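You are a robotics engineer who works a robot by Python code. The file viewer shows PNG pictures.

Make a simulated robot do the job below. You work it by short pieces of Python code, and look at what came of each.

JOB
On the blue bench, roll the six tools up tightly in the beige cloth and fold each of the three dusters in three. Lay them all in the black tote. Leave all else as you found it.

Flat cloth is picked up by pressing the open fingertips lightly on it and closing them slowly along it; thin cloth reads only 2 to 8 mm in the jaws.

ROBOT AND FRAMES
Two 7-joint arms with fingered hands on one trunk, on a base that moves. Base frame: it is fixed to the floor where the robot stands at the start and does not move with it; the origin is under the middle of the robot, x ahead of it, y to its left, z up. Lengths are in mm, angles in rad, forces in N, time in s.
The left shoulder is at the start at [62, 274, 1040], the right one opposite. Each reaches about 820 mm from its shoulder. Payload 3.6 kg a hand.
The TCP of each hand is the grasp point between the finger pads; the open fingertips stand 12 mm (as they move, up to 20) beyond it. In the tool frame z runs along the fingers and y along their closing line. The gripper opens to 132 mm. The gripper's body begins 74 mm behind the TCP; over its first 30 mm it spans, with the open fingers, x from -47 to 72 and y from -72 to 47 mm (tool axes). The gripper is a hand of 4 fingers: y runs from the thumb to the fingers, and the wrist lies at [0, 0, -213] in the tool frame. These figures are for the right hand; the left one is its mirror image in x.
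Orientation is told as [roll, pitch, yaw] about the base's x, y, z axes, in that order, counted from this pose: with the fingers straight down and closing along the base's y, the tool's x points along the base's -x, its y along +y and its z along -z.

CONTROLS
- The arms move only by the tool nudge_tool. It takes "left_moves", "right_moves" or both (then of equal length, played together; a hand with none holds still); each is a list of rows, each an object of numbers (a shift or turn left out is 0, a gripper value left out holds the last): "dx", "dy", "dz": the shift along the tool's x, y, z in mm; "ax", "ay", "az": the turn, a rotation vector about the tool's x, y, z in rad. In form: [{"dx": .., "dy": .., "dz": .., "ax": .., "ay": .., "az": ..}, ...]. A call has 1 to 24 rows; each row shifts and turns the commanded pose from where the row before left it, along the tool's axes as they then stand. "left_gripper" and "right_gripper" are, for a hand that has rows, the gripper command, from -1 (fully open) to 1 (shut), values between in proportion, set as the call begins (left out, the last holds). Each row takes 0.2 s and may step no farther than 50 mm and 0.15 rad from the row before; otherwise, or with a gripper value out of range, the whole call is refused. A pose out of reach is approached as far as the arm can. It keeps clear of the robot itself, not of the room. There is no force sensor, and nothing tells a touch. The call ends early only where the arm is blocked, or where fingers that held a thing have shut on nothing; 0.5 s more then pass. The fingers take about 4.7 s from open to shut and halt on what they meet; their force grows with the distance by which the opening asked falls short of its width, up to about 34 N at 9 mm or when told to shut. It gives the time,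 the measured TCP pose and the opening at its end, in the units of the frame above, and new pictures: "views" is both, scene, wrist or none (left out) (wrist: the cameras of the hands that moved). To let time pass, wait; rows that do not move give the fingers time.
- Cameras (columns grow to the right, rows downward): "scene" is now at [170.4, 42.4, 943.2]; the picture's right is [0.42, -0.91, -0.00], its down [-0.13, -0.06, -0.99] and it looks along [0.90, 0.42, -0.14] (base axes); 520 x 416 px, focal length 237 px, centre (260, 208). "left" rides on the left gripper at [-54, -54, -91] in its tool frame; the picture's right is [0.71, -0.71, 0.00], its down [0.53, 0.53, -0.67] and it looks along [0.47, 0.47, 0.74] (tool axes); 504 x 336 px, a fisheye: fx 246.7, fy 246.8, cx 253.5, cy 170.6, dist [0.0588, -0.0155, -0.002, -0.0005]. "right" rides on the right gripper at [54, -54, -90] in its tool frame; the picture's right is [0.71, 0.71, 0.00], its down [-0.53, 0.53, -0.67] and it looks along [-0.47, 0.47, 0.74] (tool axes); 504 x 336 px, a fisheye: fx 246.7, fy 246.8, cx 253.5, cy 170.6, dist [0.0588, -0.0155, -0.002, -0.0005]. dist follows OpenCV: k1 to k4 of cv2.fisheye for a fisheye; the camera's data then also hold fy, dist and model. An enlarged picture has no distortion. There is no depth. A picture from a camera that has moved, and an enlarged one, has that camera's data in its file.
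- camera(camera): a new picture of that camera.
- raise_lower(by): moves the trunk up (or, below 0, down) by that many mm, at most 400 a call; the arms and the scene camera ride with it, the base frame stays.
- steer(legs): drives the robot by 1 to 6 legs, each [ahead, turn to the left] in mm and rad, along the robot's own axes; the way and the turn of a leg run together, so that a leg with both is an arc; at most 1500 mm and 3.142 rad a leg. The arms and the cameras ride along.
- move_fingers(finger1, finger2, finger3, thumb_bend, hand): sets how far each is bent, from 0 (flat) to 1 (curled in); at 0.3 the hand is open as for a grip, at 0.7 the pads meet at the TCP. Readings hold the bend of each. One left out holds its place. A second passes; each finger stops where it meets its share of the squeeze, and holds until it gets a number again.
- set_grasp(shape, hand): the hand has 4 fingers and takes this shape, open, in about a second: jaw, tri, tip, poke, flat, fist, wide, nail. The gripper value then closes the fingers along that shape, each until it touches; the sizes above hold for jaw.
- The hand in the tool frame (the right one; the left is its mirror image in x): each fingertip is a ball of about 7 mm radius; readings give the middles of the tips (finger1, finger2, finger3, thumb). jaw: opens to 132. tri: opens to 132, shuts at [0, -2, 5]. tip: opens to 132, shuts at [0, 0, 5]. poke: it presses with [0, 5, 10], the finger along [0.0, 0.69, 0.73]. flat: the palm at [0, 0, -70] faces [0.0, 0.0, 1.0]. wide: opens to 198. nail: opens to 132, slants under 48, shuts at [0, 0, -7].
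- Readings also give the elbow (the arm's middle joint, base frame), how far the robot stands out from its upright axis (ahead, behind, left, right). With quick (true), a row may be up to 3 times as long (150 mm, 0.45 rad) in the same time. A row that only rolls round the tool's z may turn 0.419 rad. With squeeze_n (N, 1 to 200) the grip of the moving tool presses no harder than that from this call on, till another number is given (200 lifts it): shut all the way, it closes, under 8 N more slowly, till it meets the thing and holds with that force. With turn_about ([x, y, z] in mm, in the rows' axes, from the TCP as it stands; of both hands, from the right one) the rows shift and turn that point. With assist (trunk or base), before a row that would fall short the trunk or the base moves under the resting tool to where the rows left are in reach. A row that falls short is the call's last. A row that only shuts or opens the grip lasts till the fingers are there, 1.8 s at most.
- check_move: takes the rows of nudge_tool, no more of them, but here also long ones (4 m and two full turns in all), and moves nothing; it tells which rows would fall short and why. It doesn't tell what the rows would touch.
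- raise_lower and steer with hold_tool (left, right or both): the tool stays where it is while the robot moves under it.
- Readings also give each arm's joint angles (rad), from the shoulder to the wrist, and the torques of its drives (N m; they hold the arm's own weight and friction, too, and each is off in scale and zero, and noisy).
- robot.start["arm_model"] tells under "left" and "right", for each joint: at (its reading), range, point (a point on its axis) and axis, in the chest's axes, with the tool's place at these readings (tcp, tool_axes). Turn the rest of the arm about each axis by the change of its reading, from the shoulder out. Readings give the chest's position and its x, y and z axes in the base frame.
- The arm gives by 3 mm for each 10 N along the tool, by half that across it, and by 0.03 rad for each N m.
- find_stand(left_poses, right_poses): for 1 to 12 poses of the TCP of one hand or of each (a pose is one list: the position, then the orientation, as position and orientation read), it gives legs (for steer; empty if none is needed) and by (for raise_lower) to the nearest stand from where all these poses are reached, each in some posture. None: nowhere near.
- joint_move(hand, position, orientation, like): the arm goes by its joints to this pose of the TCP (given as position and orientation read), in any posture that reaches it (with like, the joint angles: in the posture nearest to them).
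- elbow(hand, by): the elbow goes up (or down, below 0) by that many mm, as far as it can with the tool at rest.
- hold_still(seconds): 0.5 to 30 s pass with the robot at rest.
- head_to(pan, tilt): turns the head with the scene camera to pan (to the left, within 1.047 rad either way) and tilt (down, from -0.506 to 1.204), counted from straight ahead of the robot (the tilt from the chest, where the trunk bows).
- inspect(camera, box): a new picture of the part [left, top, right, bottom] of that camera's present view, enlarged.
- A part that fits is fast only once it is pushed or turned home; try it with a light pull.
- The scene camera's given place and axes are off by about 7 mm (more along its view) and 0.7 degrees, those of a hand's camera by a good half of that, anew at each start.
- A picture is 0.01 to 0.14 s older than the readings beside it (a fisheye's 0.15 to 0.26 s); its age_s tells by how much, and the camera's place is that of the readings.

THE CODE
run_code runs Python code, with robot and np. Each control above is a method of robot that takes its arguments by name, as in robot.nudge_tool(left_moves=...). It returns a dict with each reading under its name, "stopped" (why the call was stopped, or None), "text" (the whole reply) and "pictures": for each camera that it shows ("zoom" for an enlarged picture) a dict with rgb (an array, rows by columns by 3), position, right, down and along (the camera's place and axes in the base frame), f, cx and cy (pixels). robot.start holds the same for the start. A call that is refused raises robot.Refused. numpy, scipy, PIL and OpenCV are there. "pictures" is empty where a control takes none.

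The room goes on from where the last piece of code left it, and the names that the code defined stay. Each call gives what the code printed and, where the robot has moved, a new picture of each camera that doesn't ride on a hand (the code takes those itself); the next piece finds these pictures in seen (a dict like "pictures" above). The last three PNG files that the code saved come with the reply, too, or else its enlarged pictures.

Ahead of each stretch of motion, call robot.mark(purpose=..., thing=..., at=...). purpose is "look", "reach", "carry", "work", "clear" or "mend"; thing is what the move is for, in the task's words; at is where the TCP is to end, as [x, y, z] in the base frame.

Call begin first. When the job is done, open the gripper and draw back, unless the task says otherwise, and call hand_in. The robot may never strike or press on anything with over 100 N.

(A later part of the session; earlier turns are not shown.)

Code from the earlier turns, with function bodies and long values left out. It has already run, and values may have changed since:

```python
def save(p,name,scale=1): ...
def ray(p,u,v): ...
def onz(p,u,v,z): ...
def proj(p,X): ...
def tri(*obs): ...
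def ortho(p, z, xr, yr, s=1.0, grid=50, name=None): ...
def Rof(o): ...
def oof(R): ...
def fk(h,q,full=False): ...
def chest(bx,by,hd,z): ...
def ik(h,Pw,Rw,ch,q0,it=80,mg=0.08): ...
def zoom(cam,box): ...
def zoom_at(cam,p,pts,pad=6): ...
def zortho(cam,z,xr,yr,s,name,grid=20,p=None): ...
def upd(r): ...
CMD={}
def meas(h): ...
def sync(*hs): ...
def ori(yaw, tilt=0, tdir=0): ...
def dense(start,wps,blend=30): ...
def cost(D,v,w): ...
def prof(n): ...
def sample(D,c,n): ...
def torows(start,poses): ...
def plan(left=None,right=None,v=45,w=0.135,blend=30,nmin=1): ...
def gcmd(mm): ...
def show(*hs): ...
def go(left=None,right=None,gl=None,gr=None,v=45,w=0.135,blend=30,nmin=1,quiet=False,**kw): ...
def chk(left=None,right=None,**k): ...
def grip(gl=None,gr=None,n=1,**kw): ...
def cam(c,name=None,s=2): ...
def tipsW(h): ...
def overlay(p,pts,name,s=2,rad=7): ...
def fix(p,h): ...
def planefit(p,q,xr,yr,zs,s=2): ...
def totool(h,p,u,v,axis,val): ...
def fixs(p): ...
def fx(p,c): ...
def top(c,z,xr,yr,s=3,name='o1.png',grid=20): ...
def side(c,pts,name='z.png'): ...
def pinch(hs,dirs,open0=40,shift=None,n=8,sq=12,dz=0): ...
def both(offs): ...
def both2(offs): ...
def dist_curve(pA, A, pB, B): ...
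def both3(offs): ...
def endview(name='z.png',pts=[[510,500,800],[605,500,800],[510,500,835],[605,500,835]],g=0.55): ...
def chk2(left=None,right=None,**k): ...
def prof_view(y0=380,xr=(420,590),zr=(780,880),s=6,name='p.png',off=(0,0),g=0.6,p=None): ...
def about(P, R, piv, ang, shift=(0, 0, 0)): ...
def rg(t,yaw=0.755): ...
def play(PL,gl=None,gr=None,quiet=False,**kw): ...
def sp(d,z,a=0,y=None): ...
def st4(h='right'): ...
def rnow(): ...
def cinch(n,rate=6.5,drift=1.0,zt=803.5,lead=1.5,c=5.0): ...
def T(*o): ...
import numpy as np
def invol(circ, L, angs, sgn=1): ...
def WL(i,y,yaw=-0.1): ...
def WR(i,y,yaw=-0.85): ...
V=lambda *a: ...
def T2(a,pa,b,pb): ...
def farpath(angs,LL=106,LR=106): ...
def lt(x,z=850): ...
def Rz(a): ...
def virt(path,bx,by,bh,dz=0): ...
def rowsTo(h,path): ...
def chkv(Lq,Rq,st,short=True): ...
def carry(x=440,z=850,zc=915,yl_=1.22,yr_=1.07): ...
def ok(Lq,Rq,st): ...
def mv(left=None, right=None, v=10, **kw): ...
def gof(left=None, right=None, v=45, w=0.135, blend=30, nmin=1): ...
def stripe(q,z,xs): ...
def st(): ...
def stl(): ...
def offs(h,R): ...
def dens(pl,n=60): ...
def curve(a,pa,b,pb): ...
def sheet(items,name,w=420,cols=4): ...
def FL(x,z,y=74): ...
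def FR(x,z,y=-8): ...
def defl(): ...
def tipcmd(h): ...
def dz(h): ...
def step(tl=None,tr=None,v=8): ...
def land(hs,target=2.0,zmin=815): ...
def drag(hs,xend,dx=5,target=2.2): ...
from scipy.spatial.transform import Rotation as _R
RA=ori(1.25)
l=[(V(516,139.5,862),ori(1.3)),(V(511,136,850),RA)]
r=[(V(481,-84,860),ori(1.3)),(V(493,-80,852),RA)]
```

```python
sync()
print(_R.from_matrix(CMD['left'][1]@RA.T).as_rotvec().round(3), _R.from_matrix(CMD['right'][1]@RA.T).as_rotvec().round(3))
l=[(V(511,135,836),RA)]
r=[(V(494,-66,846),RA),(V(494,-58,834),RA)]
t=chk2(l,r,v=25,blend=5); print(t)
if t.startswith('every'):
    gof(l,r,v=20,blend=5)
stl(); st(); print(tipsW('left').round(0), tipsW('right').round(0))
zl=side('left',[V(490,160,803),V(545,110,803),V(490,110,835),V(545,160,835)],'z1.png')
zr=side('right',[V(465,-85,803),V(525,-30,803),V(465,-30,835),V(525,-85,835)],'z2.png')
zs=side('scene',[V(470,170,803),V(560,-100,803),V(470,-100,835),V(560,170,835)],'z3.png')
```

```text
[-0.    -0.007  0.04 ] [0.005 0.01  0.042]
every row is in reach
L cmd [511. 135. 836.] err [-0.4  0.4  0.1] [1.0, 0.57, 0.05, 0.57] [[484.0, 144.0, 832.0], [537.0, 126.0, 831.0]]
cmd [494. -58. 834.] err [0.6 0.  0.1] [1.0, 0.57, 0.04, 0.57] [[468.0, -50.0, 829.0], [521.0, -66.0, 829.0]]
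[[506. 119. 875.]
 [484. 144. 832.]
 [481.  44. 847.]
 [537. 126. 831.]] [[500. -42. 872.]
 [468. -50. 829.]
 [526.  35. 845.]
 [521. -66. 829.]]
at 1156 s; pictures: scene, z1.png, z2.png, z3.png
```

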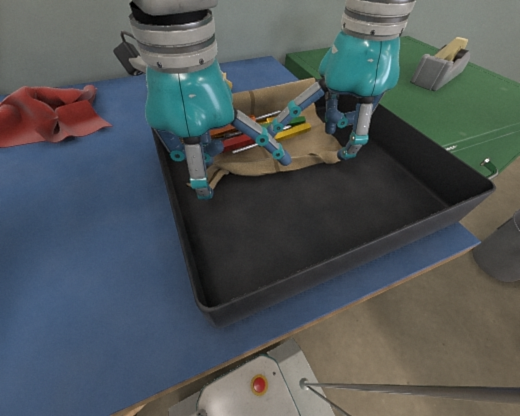

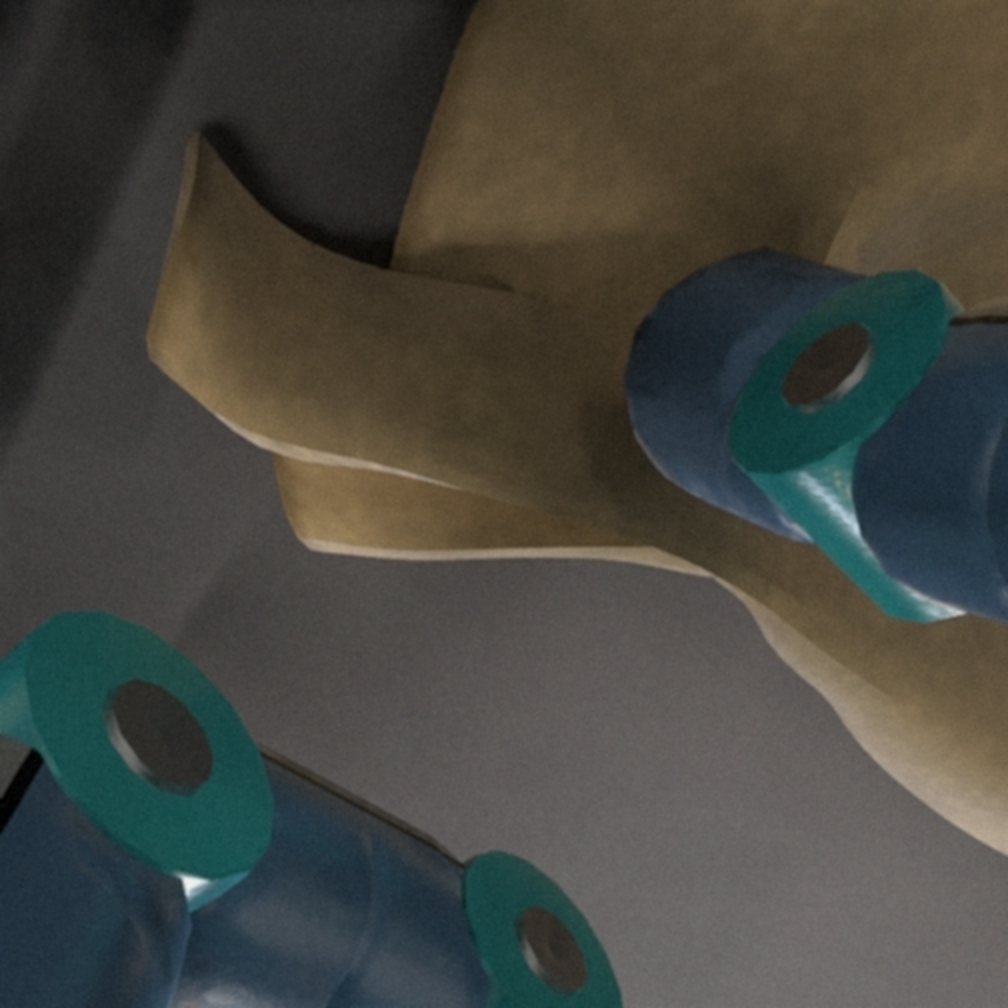

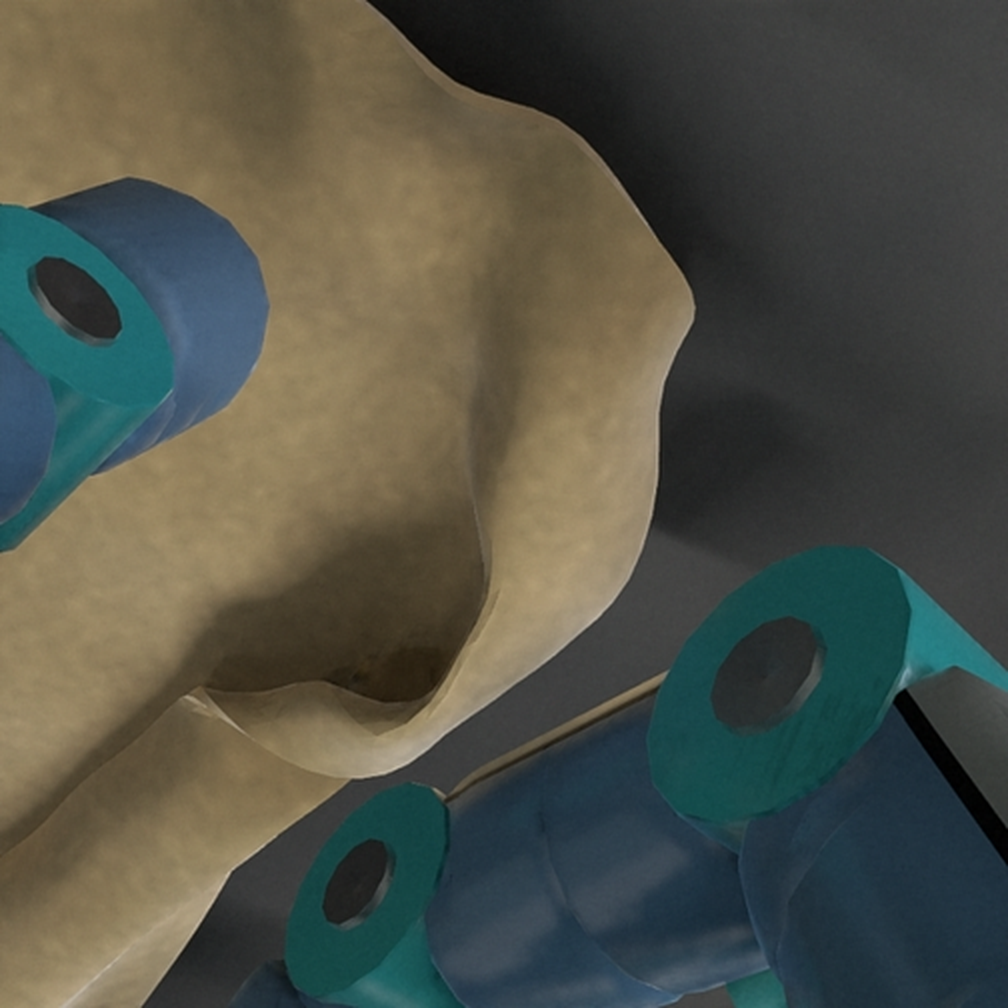

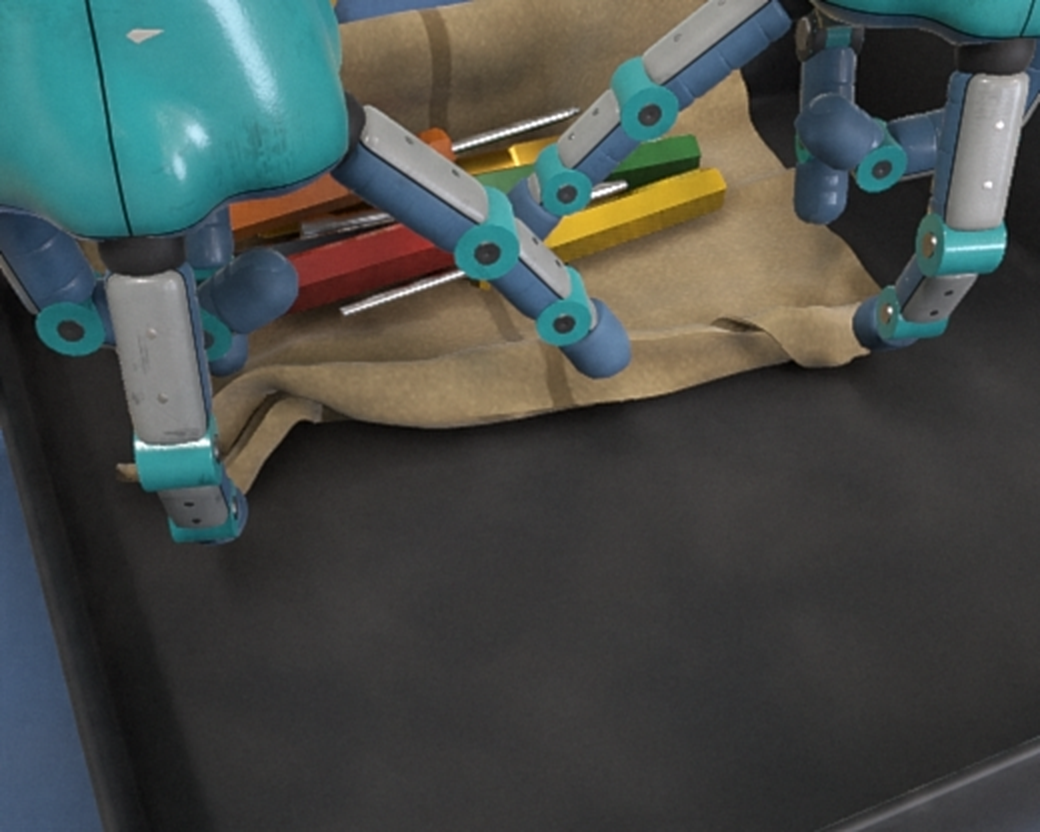

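```python
gof(None,[(V(494,-58,814.5),RA)],v=15)
st()
robot.mark(purpose='work',thing='beige cloth',at=[497,-60,842])
upd(robot.move_fingers(finger2=0.73,thumb_bend=0.73,hand='right')); st()
gof(None,[(V(494,-58,824),RA),(V(497,-60,842),RA)],v=12,blend=5)
st()
zr=side('right',[V(465,-85,803),V(545,0,803),V(465,0,850),V(545,-85,850)],'z2.png')
zs=side('scene',[V(470,170,803),V(560,-100,803),V(470,-100,835),V(560,170,835)],'z3.png')
```

```text
cmd [494.  -58.  814.5] err [ 1.   0.4 -0.3] [1.0, 0.57, 0.04, 0.57] [[469.0, -49.0, 809.0], [522.0, -66.0, 809.0]]
cmd [494.  -58.  814.5] err [ 2.8 -0.4  1.8] [1.0, 0.62, 0.04, 0.67] [[480.0, -53.0, 808.0], [511.0, -63.0, 809.0]]
cmd [497. -60. 842.] err [ 0.8  0.8 -0.4] [1.0, 0.69, 0.04, 0.72] [[490.0, -56.0, 836.0], [502.0, -61.0, 838.0]]
at 1160 s; pictures: scene, z2.png, z3.png
```

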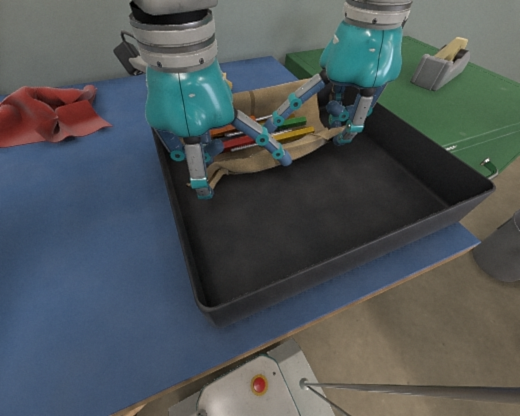

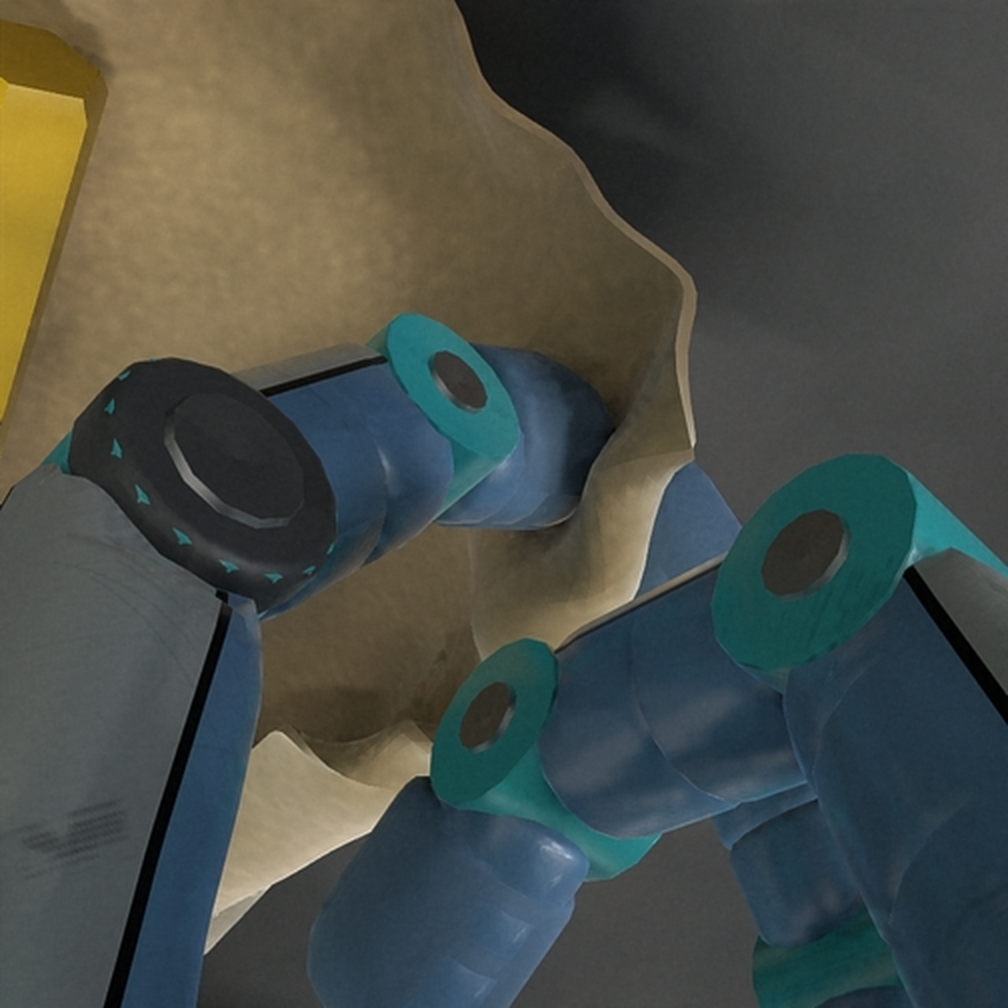

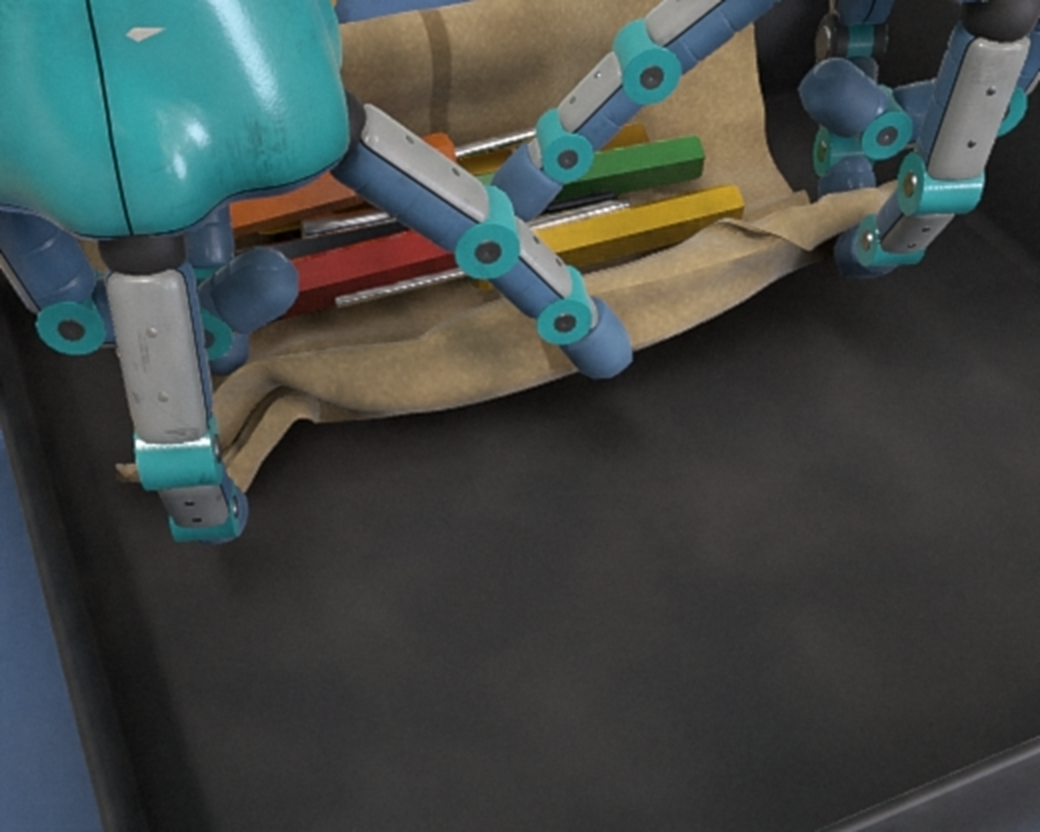

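```python
top('scene',812,(440,660),(-110,190),3,'o1.png')
c=cam('left','b.png'); c=cam('right','c.png')
```

```text
at 1160 s; pictures: o1.png, b.png, c.png
```

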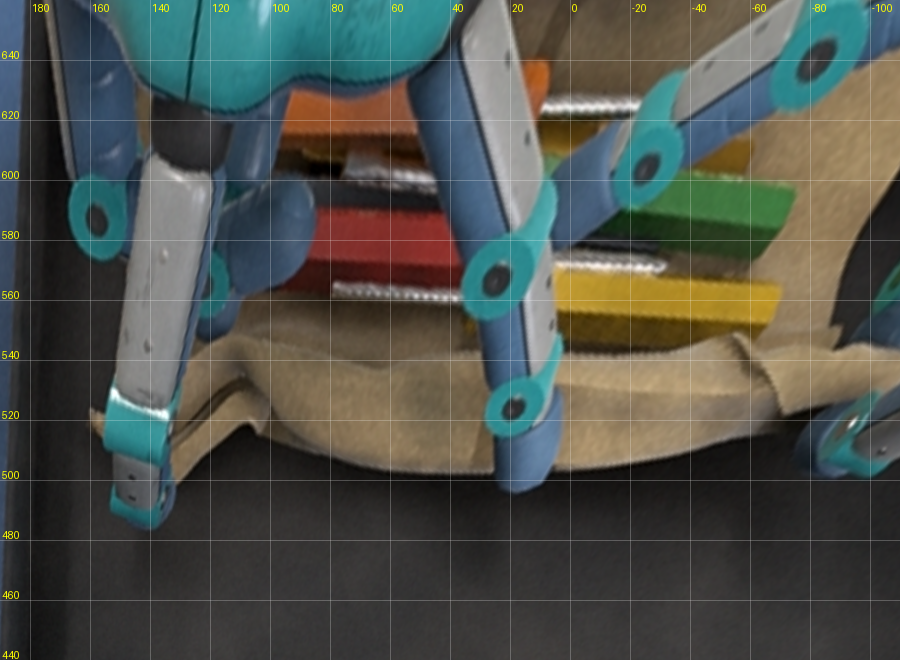

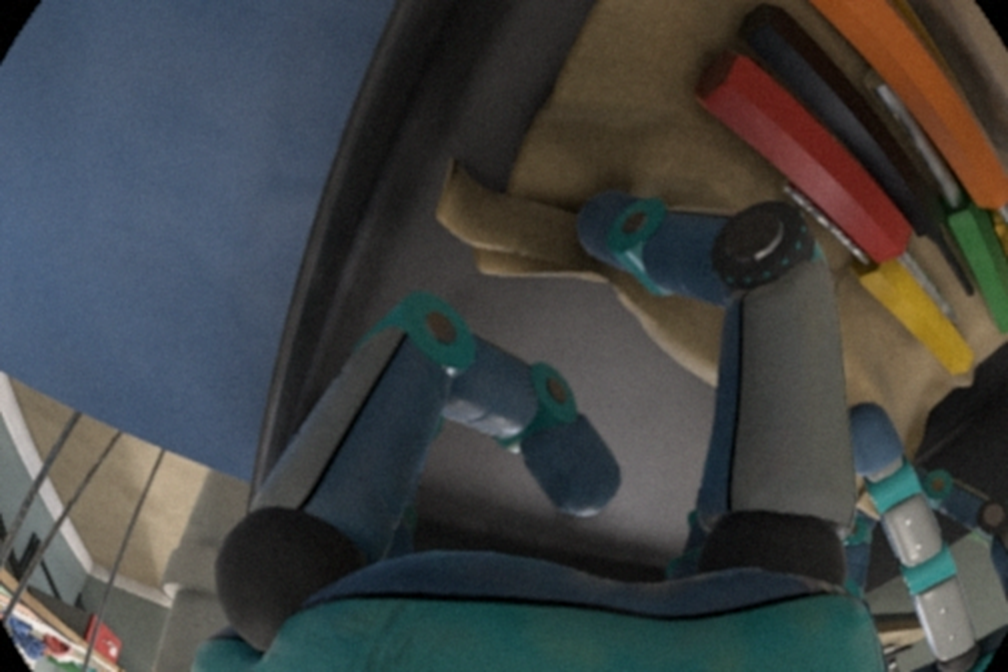

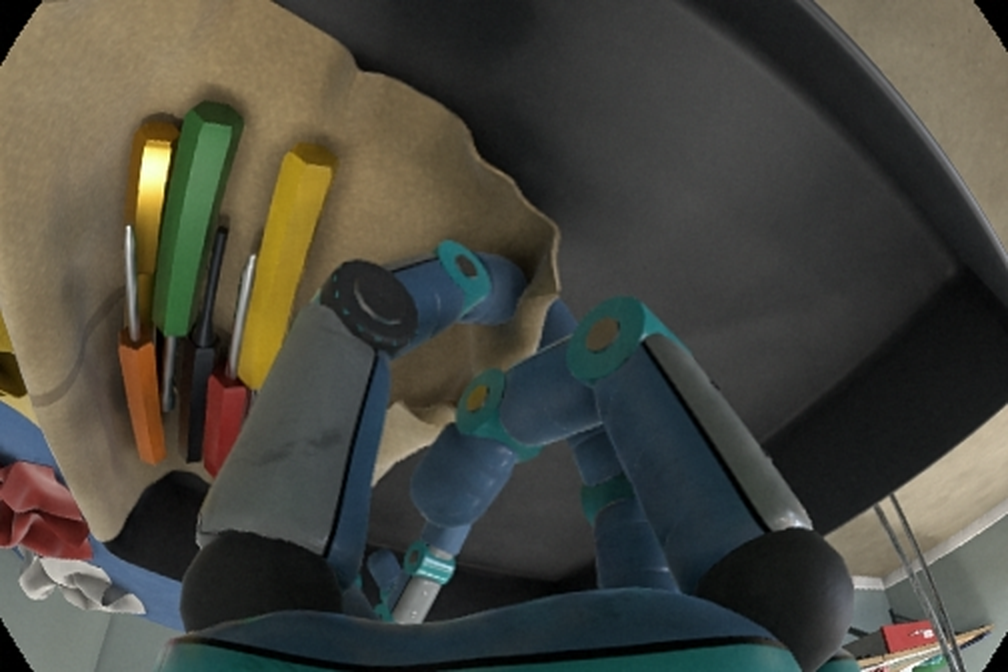

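```python
robot.mark(purpose='work',thing='beige cloth',at=[470,136,818])
RB=ori(1.4)
l=[(V(514,136,828),RB),(V(514,136,817.5),RB)]
gof(l,None,v=15,blend=3); stl()
gof([(V(492,136,818),RB)],None,v=12); stl()
zl=side('left',[V(470,165,803),V(545,90,803),V(470,90,825),V(545,165,825)],'z1.png')
zs=side('scene',[V(470,170,803),V(560,-100,803),V(470,-100,835),V(560,170,835)],'z3.png')
```

```text
L cmd [514.  136.  817.5] err [-0.2  0.6  0.9] [1.0, 0.57, 0.05, 0.57] [[486.0, 142.0, 814.0], [541.0, 131.0, 813.0]]
L cmd [492. 136. 818.] err [-0.3  0.6  0.5] [1.0, 0.57, 0.05, 0.57] [[464.0, 142.0, 814.0], [519.0, 131.0, 813.0]]
at 1163 s; pictures: scene, z1.png, z3.png
```

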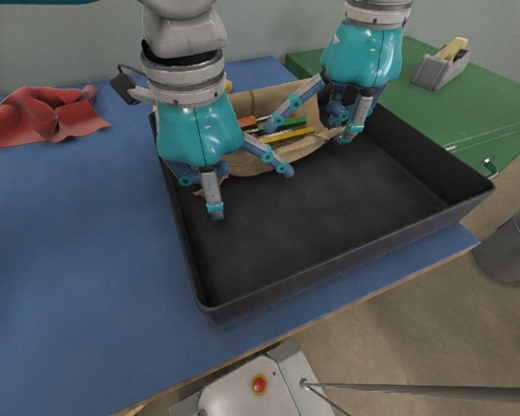

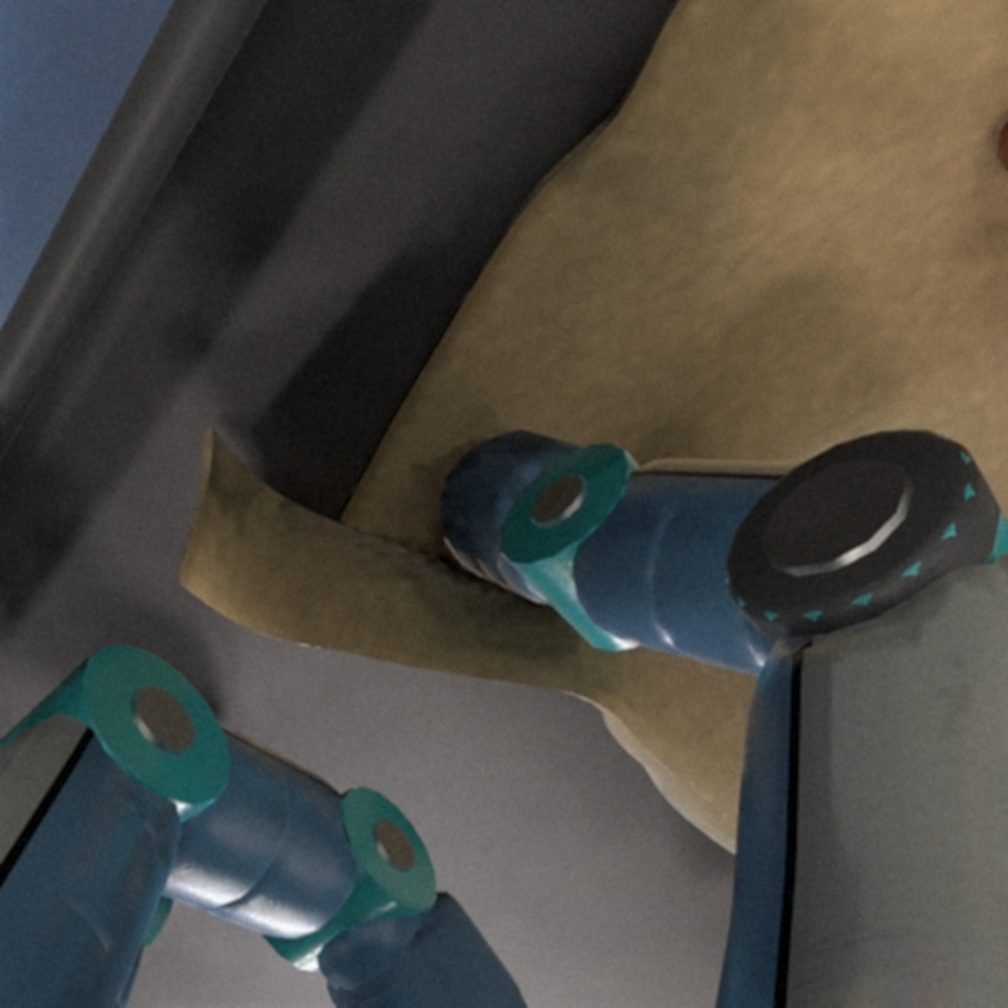

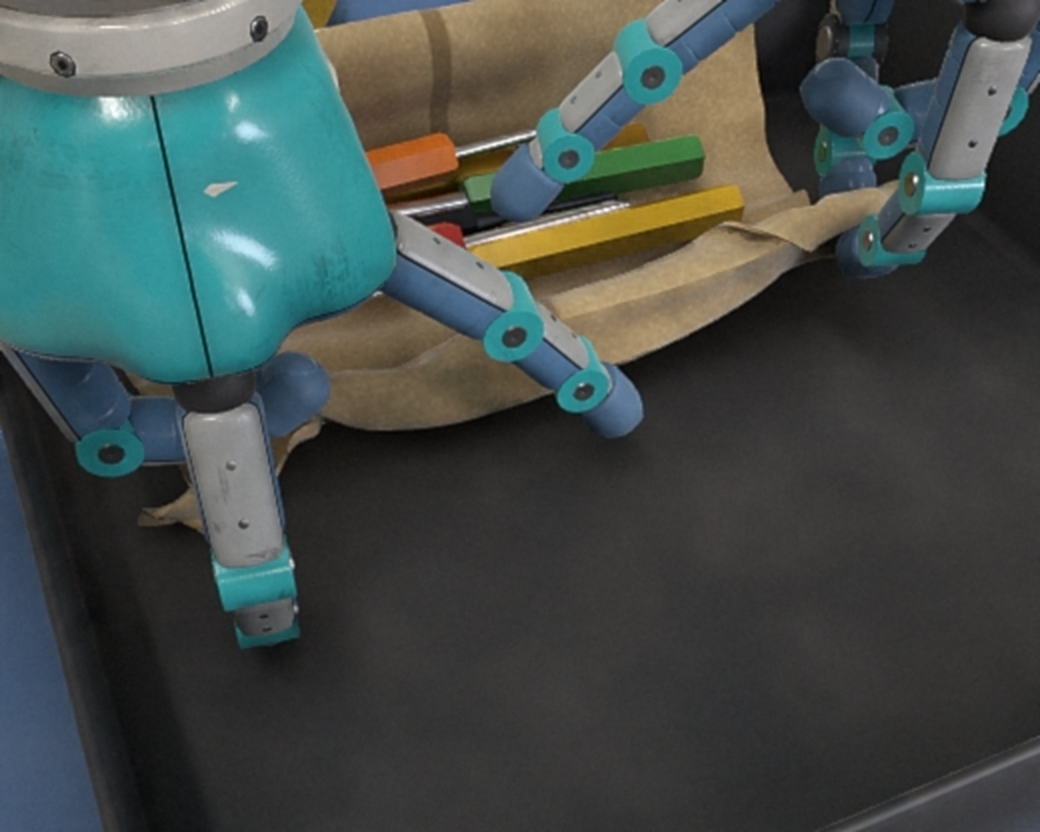

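```python
gof([(V(478,136,817.5),RB)],None,v=12); stl()
zl=side('left',[V(450,165,803),V(525,90,803),V(450,90,825),V(525,165,825)],'z1.png')
top('left',808,(440,600),(60,190),5,'o2.png')
zs=side('scene',[V(470,170,803),V(560,-100,803),V(470,-100,835),V(560,170,835)],'z3.png')
```

```text
L cmd [478.  136.  817.5] err [0.1 0.4 0.8] [1.0, 0.57, 0.05, 0.57] [[451.0, 141.0, 814.0], [505.0, 131.0, 813.0]]
at 1164 s; pictures: scene, z1.png, o2.png, z3.png
```

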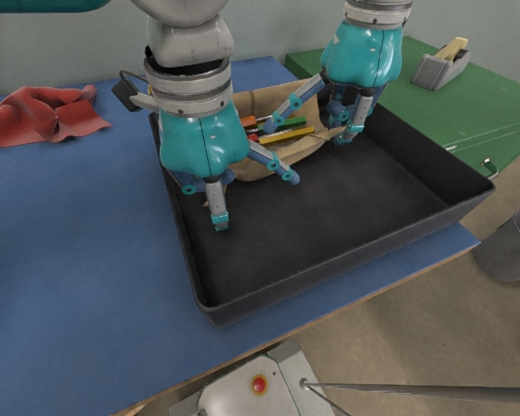

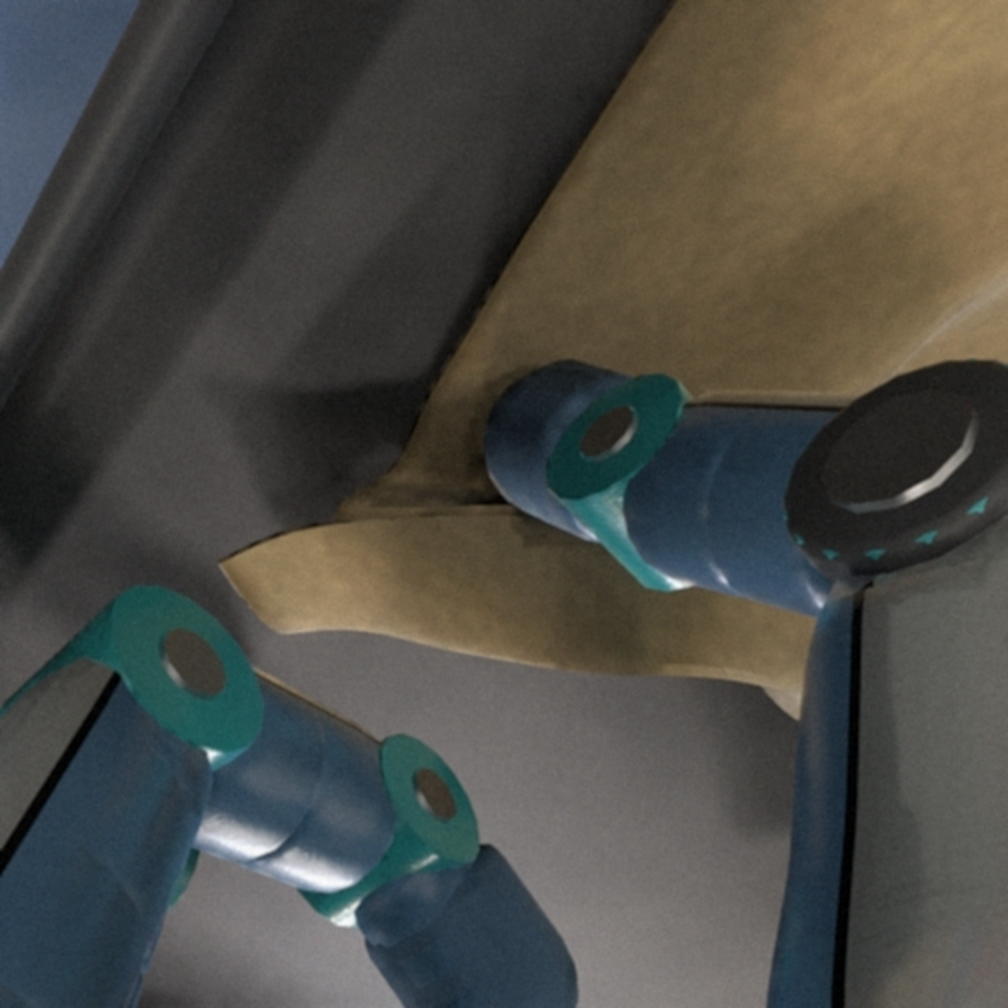

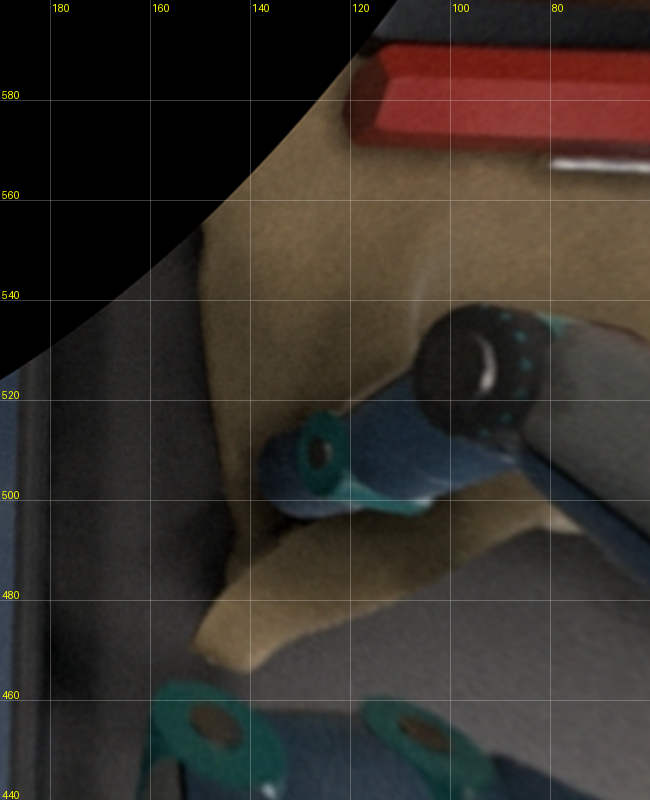

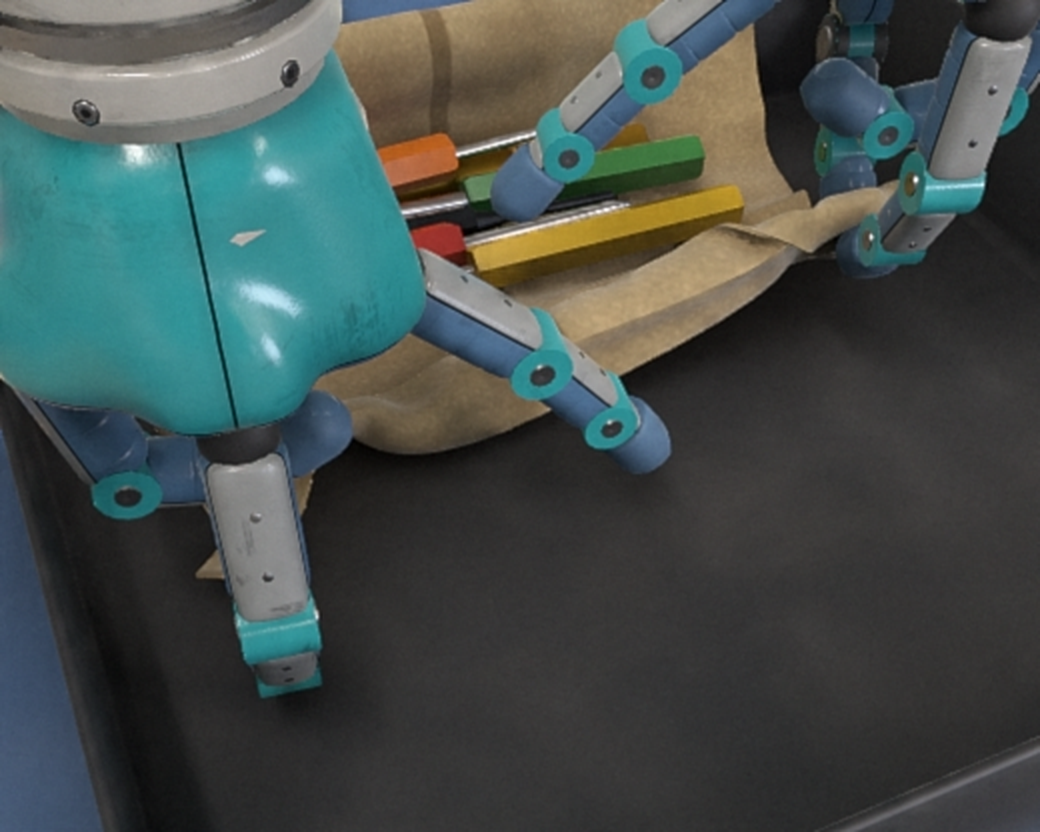

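```python
gof([(V(482,135,816.5),RB)],None,v=12); stl()
upd(robot.move_fingers(finger2=0.73,thumb_bend=0.73,hand='left')); stl()
gof([(V(482,135,824),RB),(V(488,135,842),RB)],None,v=10,blend=5); stl()
zl=side('left',[V(450,165,803),V(545,90,803),V(450,90,845),V(545,165,845)],'z1.png')
zs=side('scene',[V(470,170,803),V(560,-100,803),V(470,-100,835),V(560,170,835)],'z3.png')
```

```text
L cmd [482.  135.  816.5] err [-1.5  0.7  1.5] [1.0, 0.56, 0.05, 0.57] [[450.0, 141.0, 813.0], [507.0, 131.0, 814.0]]
L cmd [482.  135.  816.5] err [0.  0.4 2.4] [1.0, 0.6, 0.05, 0.69] [[460.0, 140.0, 813.0], [489.0, 134.0, 814.0]]
L cmd [488. 135. 842.] err [-0.2  0.4  0.8] [1.0, 0.6, 0.05, 0.75] [[465.0, 139.0, 836.0], [486.0, 136.0, 845.0]]
at 1167 s; pictures: scene, z1.png, z3.png
```

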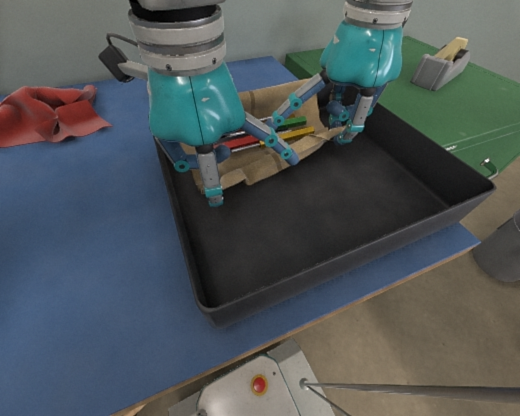

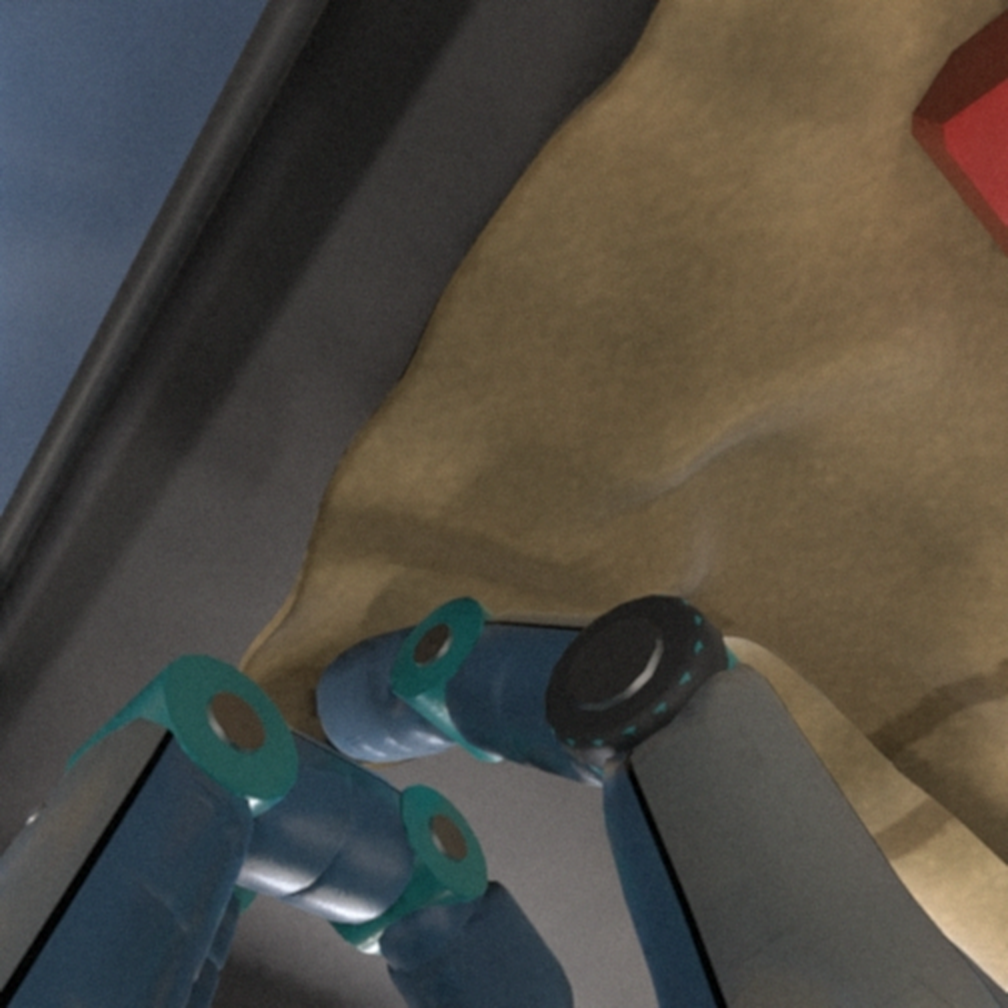

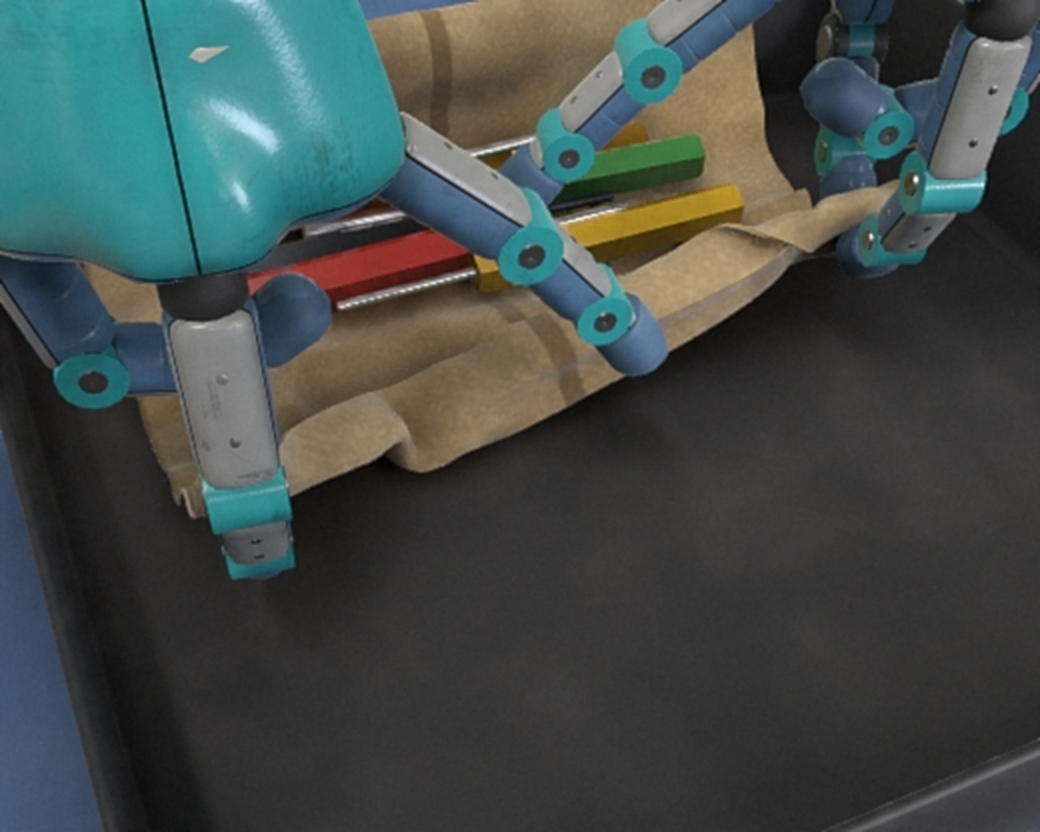

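```python
upd(robot.move_fingers(finger2=0.57,thumb_bend=0.57,hand='left')); stl()
top('left',806,(420,580),(60,190),5,'o2.png')
zl=side('left',[V(430,165,803),V(525,90,803),V(430,90,825),V(525,165,825)],'z1.png')
top('scene',806,(420,640),(-110,190),3,'o1.png')
```

```text
L cmd [488. 135. 842.] err [-0.1  0.4  0.5] [1.0, 0.56, 0.05, 0.58] [[459.0, 140.0, 838.0], [509.0, 132.0, 841.0]]
at 1168 s; pictures: scene, o2.png, z1.png, o1.png
```

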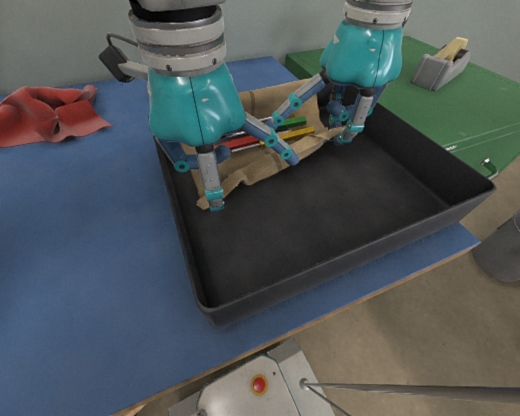

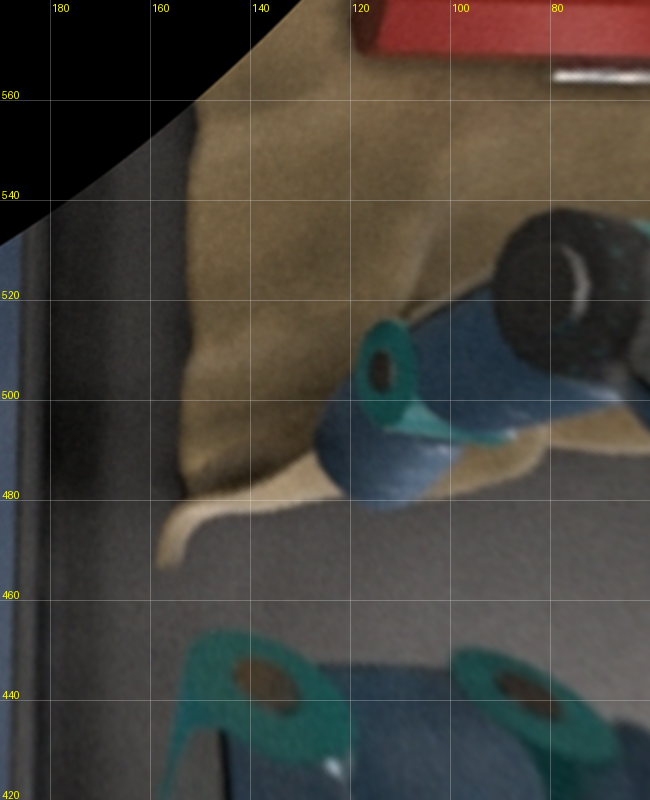

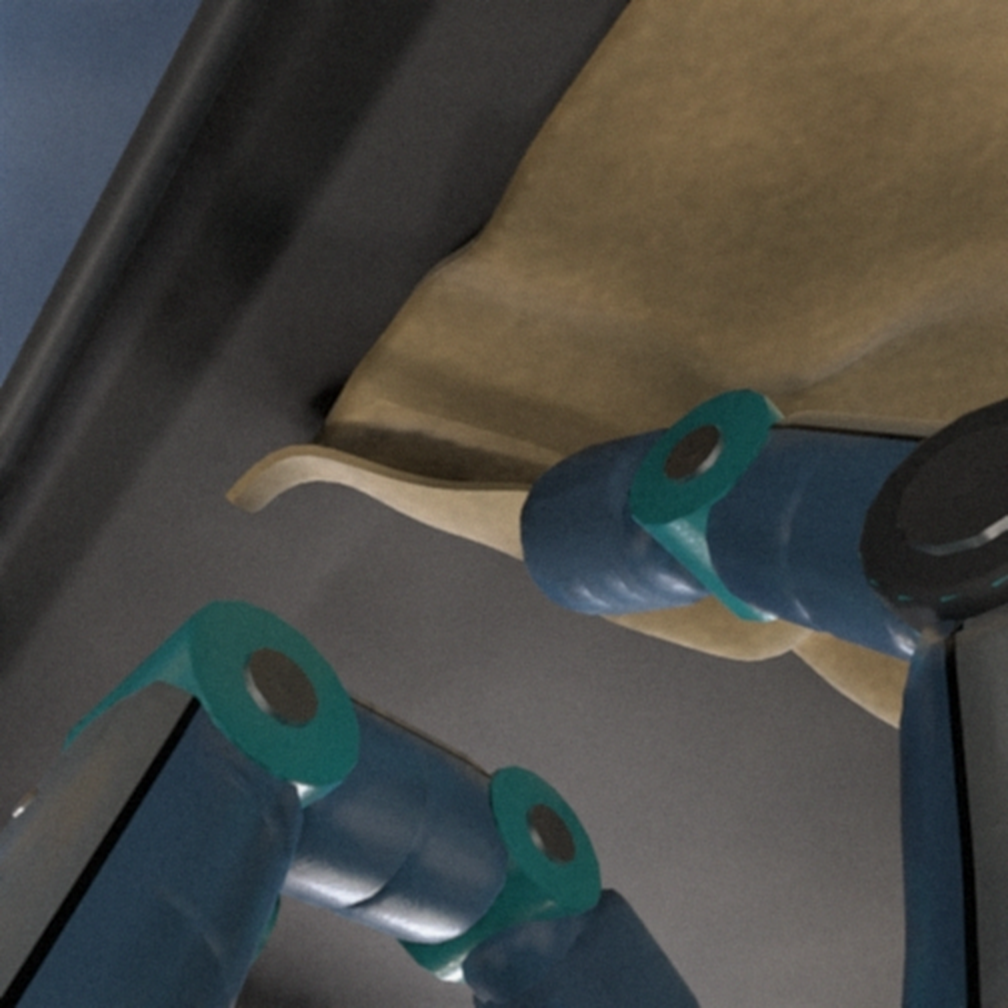

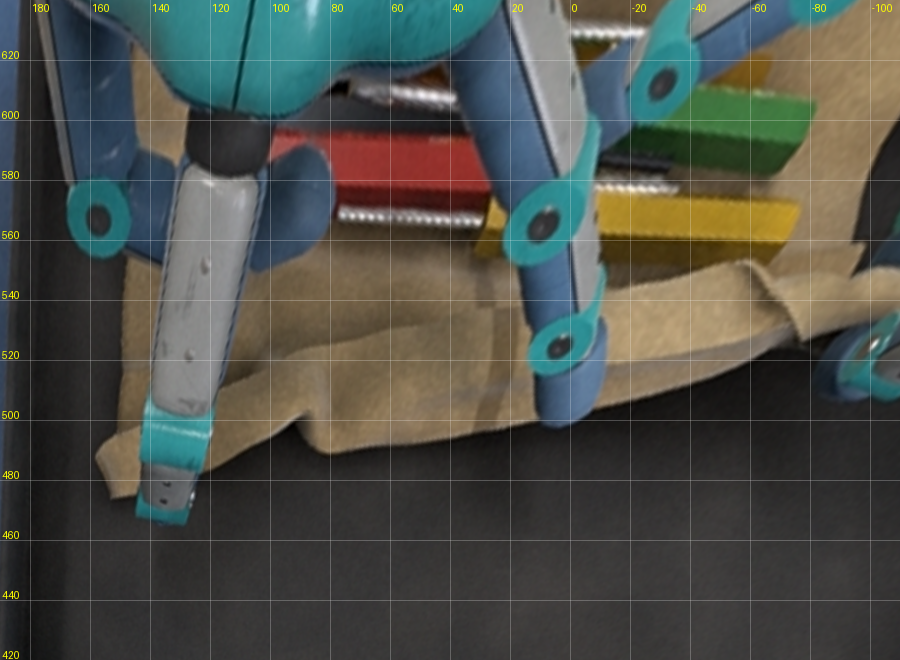

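```python
robot.mark(purpose='mend',thing='beige cloth',at=[482,135,819])
gof([(V(483,135,819),RB)],None,v=15); stl()
upd(robot.move_fingers(finger2=0.73,thumb_bend=0.73,hand='left')); stl()
upd(robot.hold_still(seconds=0.5)); stl()
zl=side('left',[V(450,165,803),V(525,90,803),V(450,90,825),V(525,165,825)],'z1.png')
```

```text
L cmd [483. 135. 819.] err [-0.2  0.3  0.3] [1.0, 0.56, 0.05, 0.56] [[454.0, 140.0, 815.0], [512.0, 129.0, 814.0]]
L cmd [483. 135. 819.] err [-1.2  0.2  1.3] [1.0, 0.62, 0.05, 0.69] [[464.0, 138.0, 813.0], [488.0, 134.0, 816.0]]
L cmd [483. 135. 819.] err [-0.4  0.1  0.5] [1.0, 0.66, 0.05, 0.74] [[471.0, 137.0, 814.0], [483.0, 135.0, 819.0]]
at 1171 s; pictures: scene, z1.png
```

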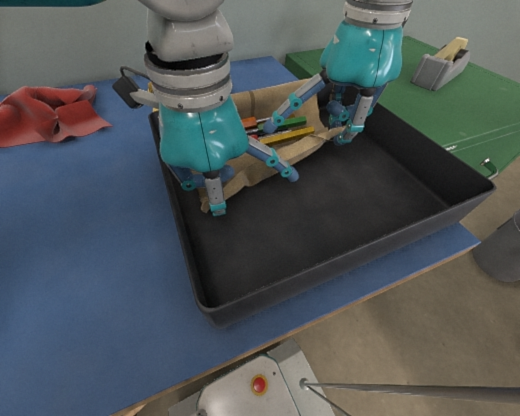

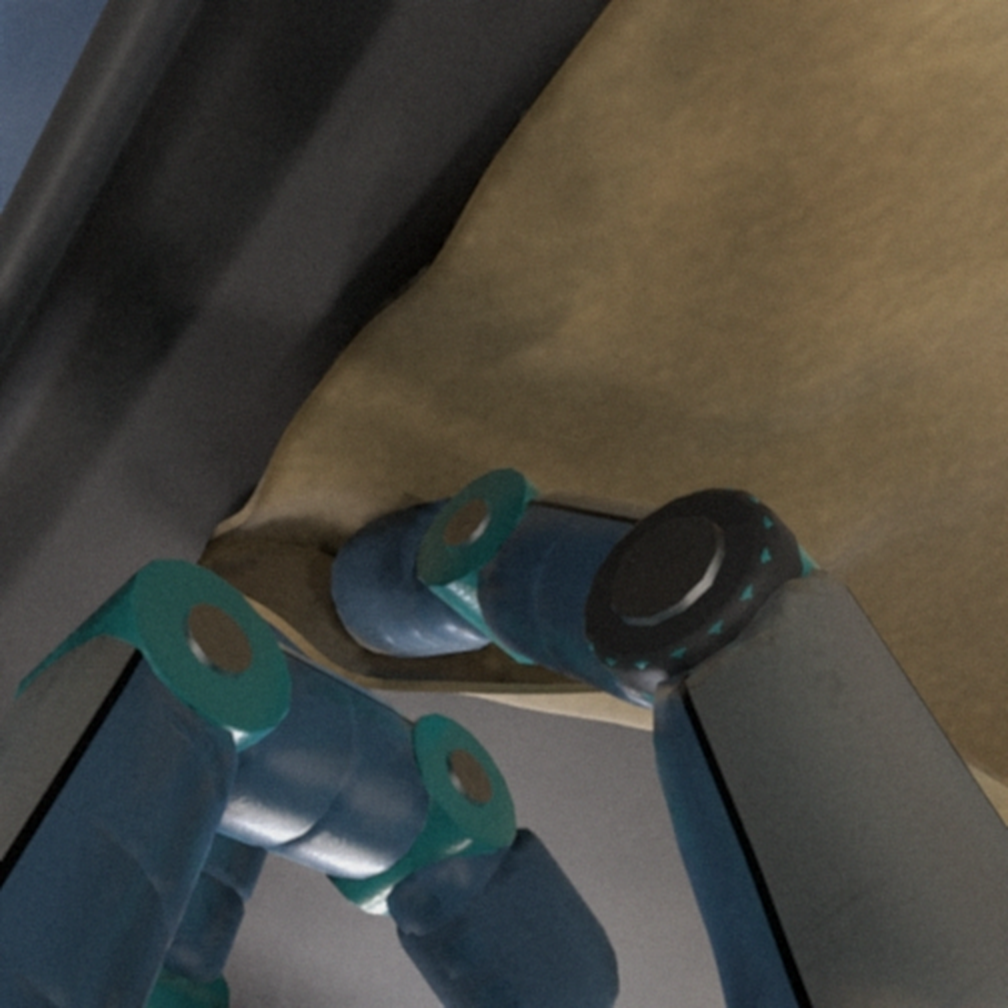

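```python
robot.mark(purpose='work',thing='beige cloth',at=[494,136,846])
gof([(V(484,135,826),RB),(V(494,136,846),RB)],None,v=10,blend=5); stl()
zs=side('scene',[V(480,-20,815),V(520,-90,815),V(480,-90,850),V(520,-20,850)],'z3.png')
zl=side('scene',[V(470,170,803),V(560,-100,803),V(470,-100,845),V(560,170,845)],'z1.png')
zr=side('right',[V(475,-85,815),V(520,-20,815),V(475,-20,850),V(520,-85,850)],'z2.png')
```

```text
L cmd [494. 136. 846.] err [0.1 0.6 0.7] [1.0, 0.66, 0.05, 0.74] [[483.0, 139.0, 841.0], [494.0, 137.0, 848.0]]
at 1173 s; pictures: scene, z3.png, z1.png, z2.png
```

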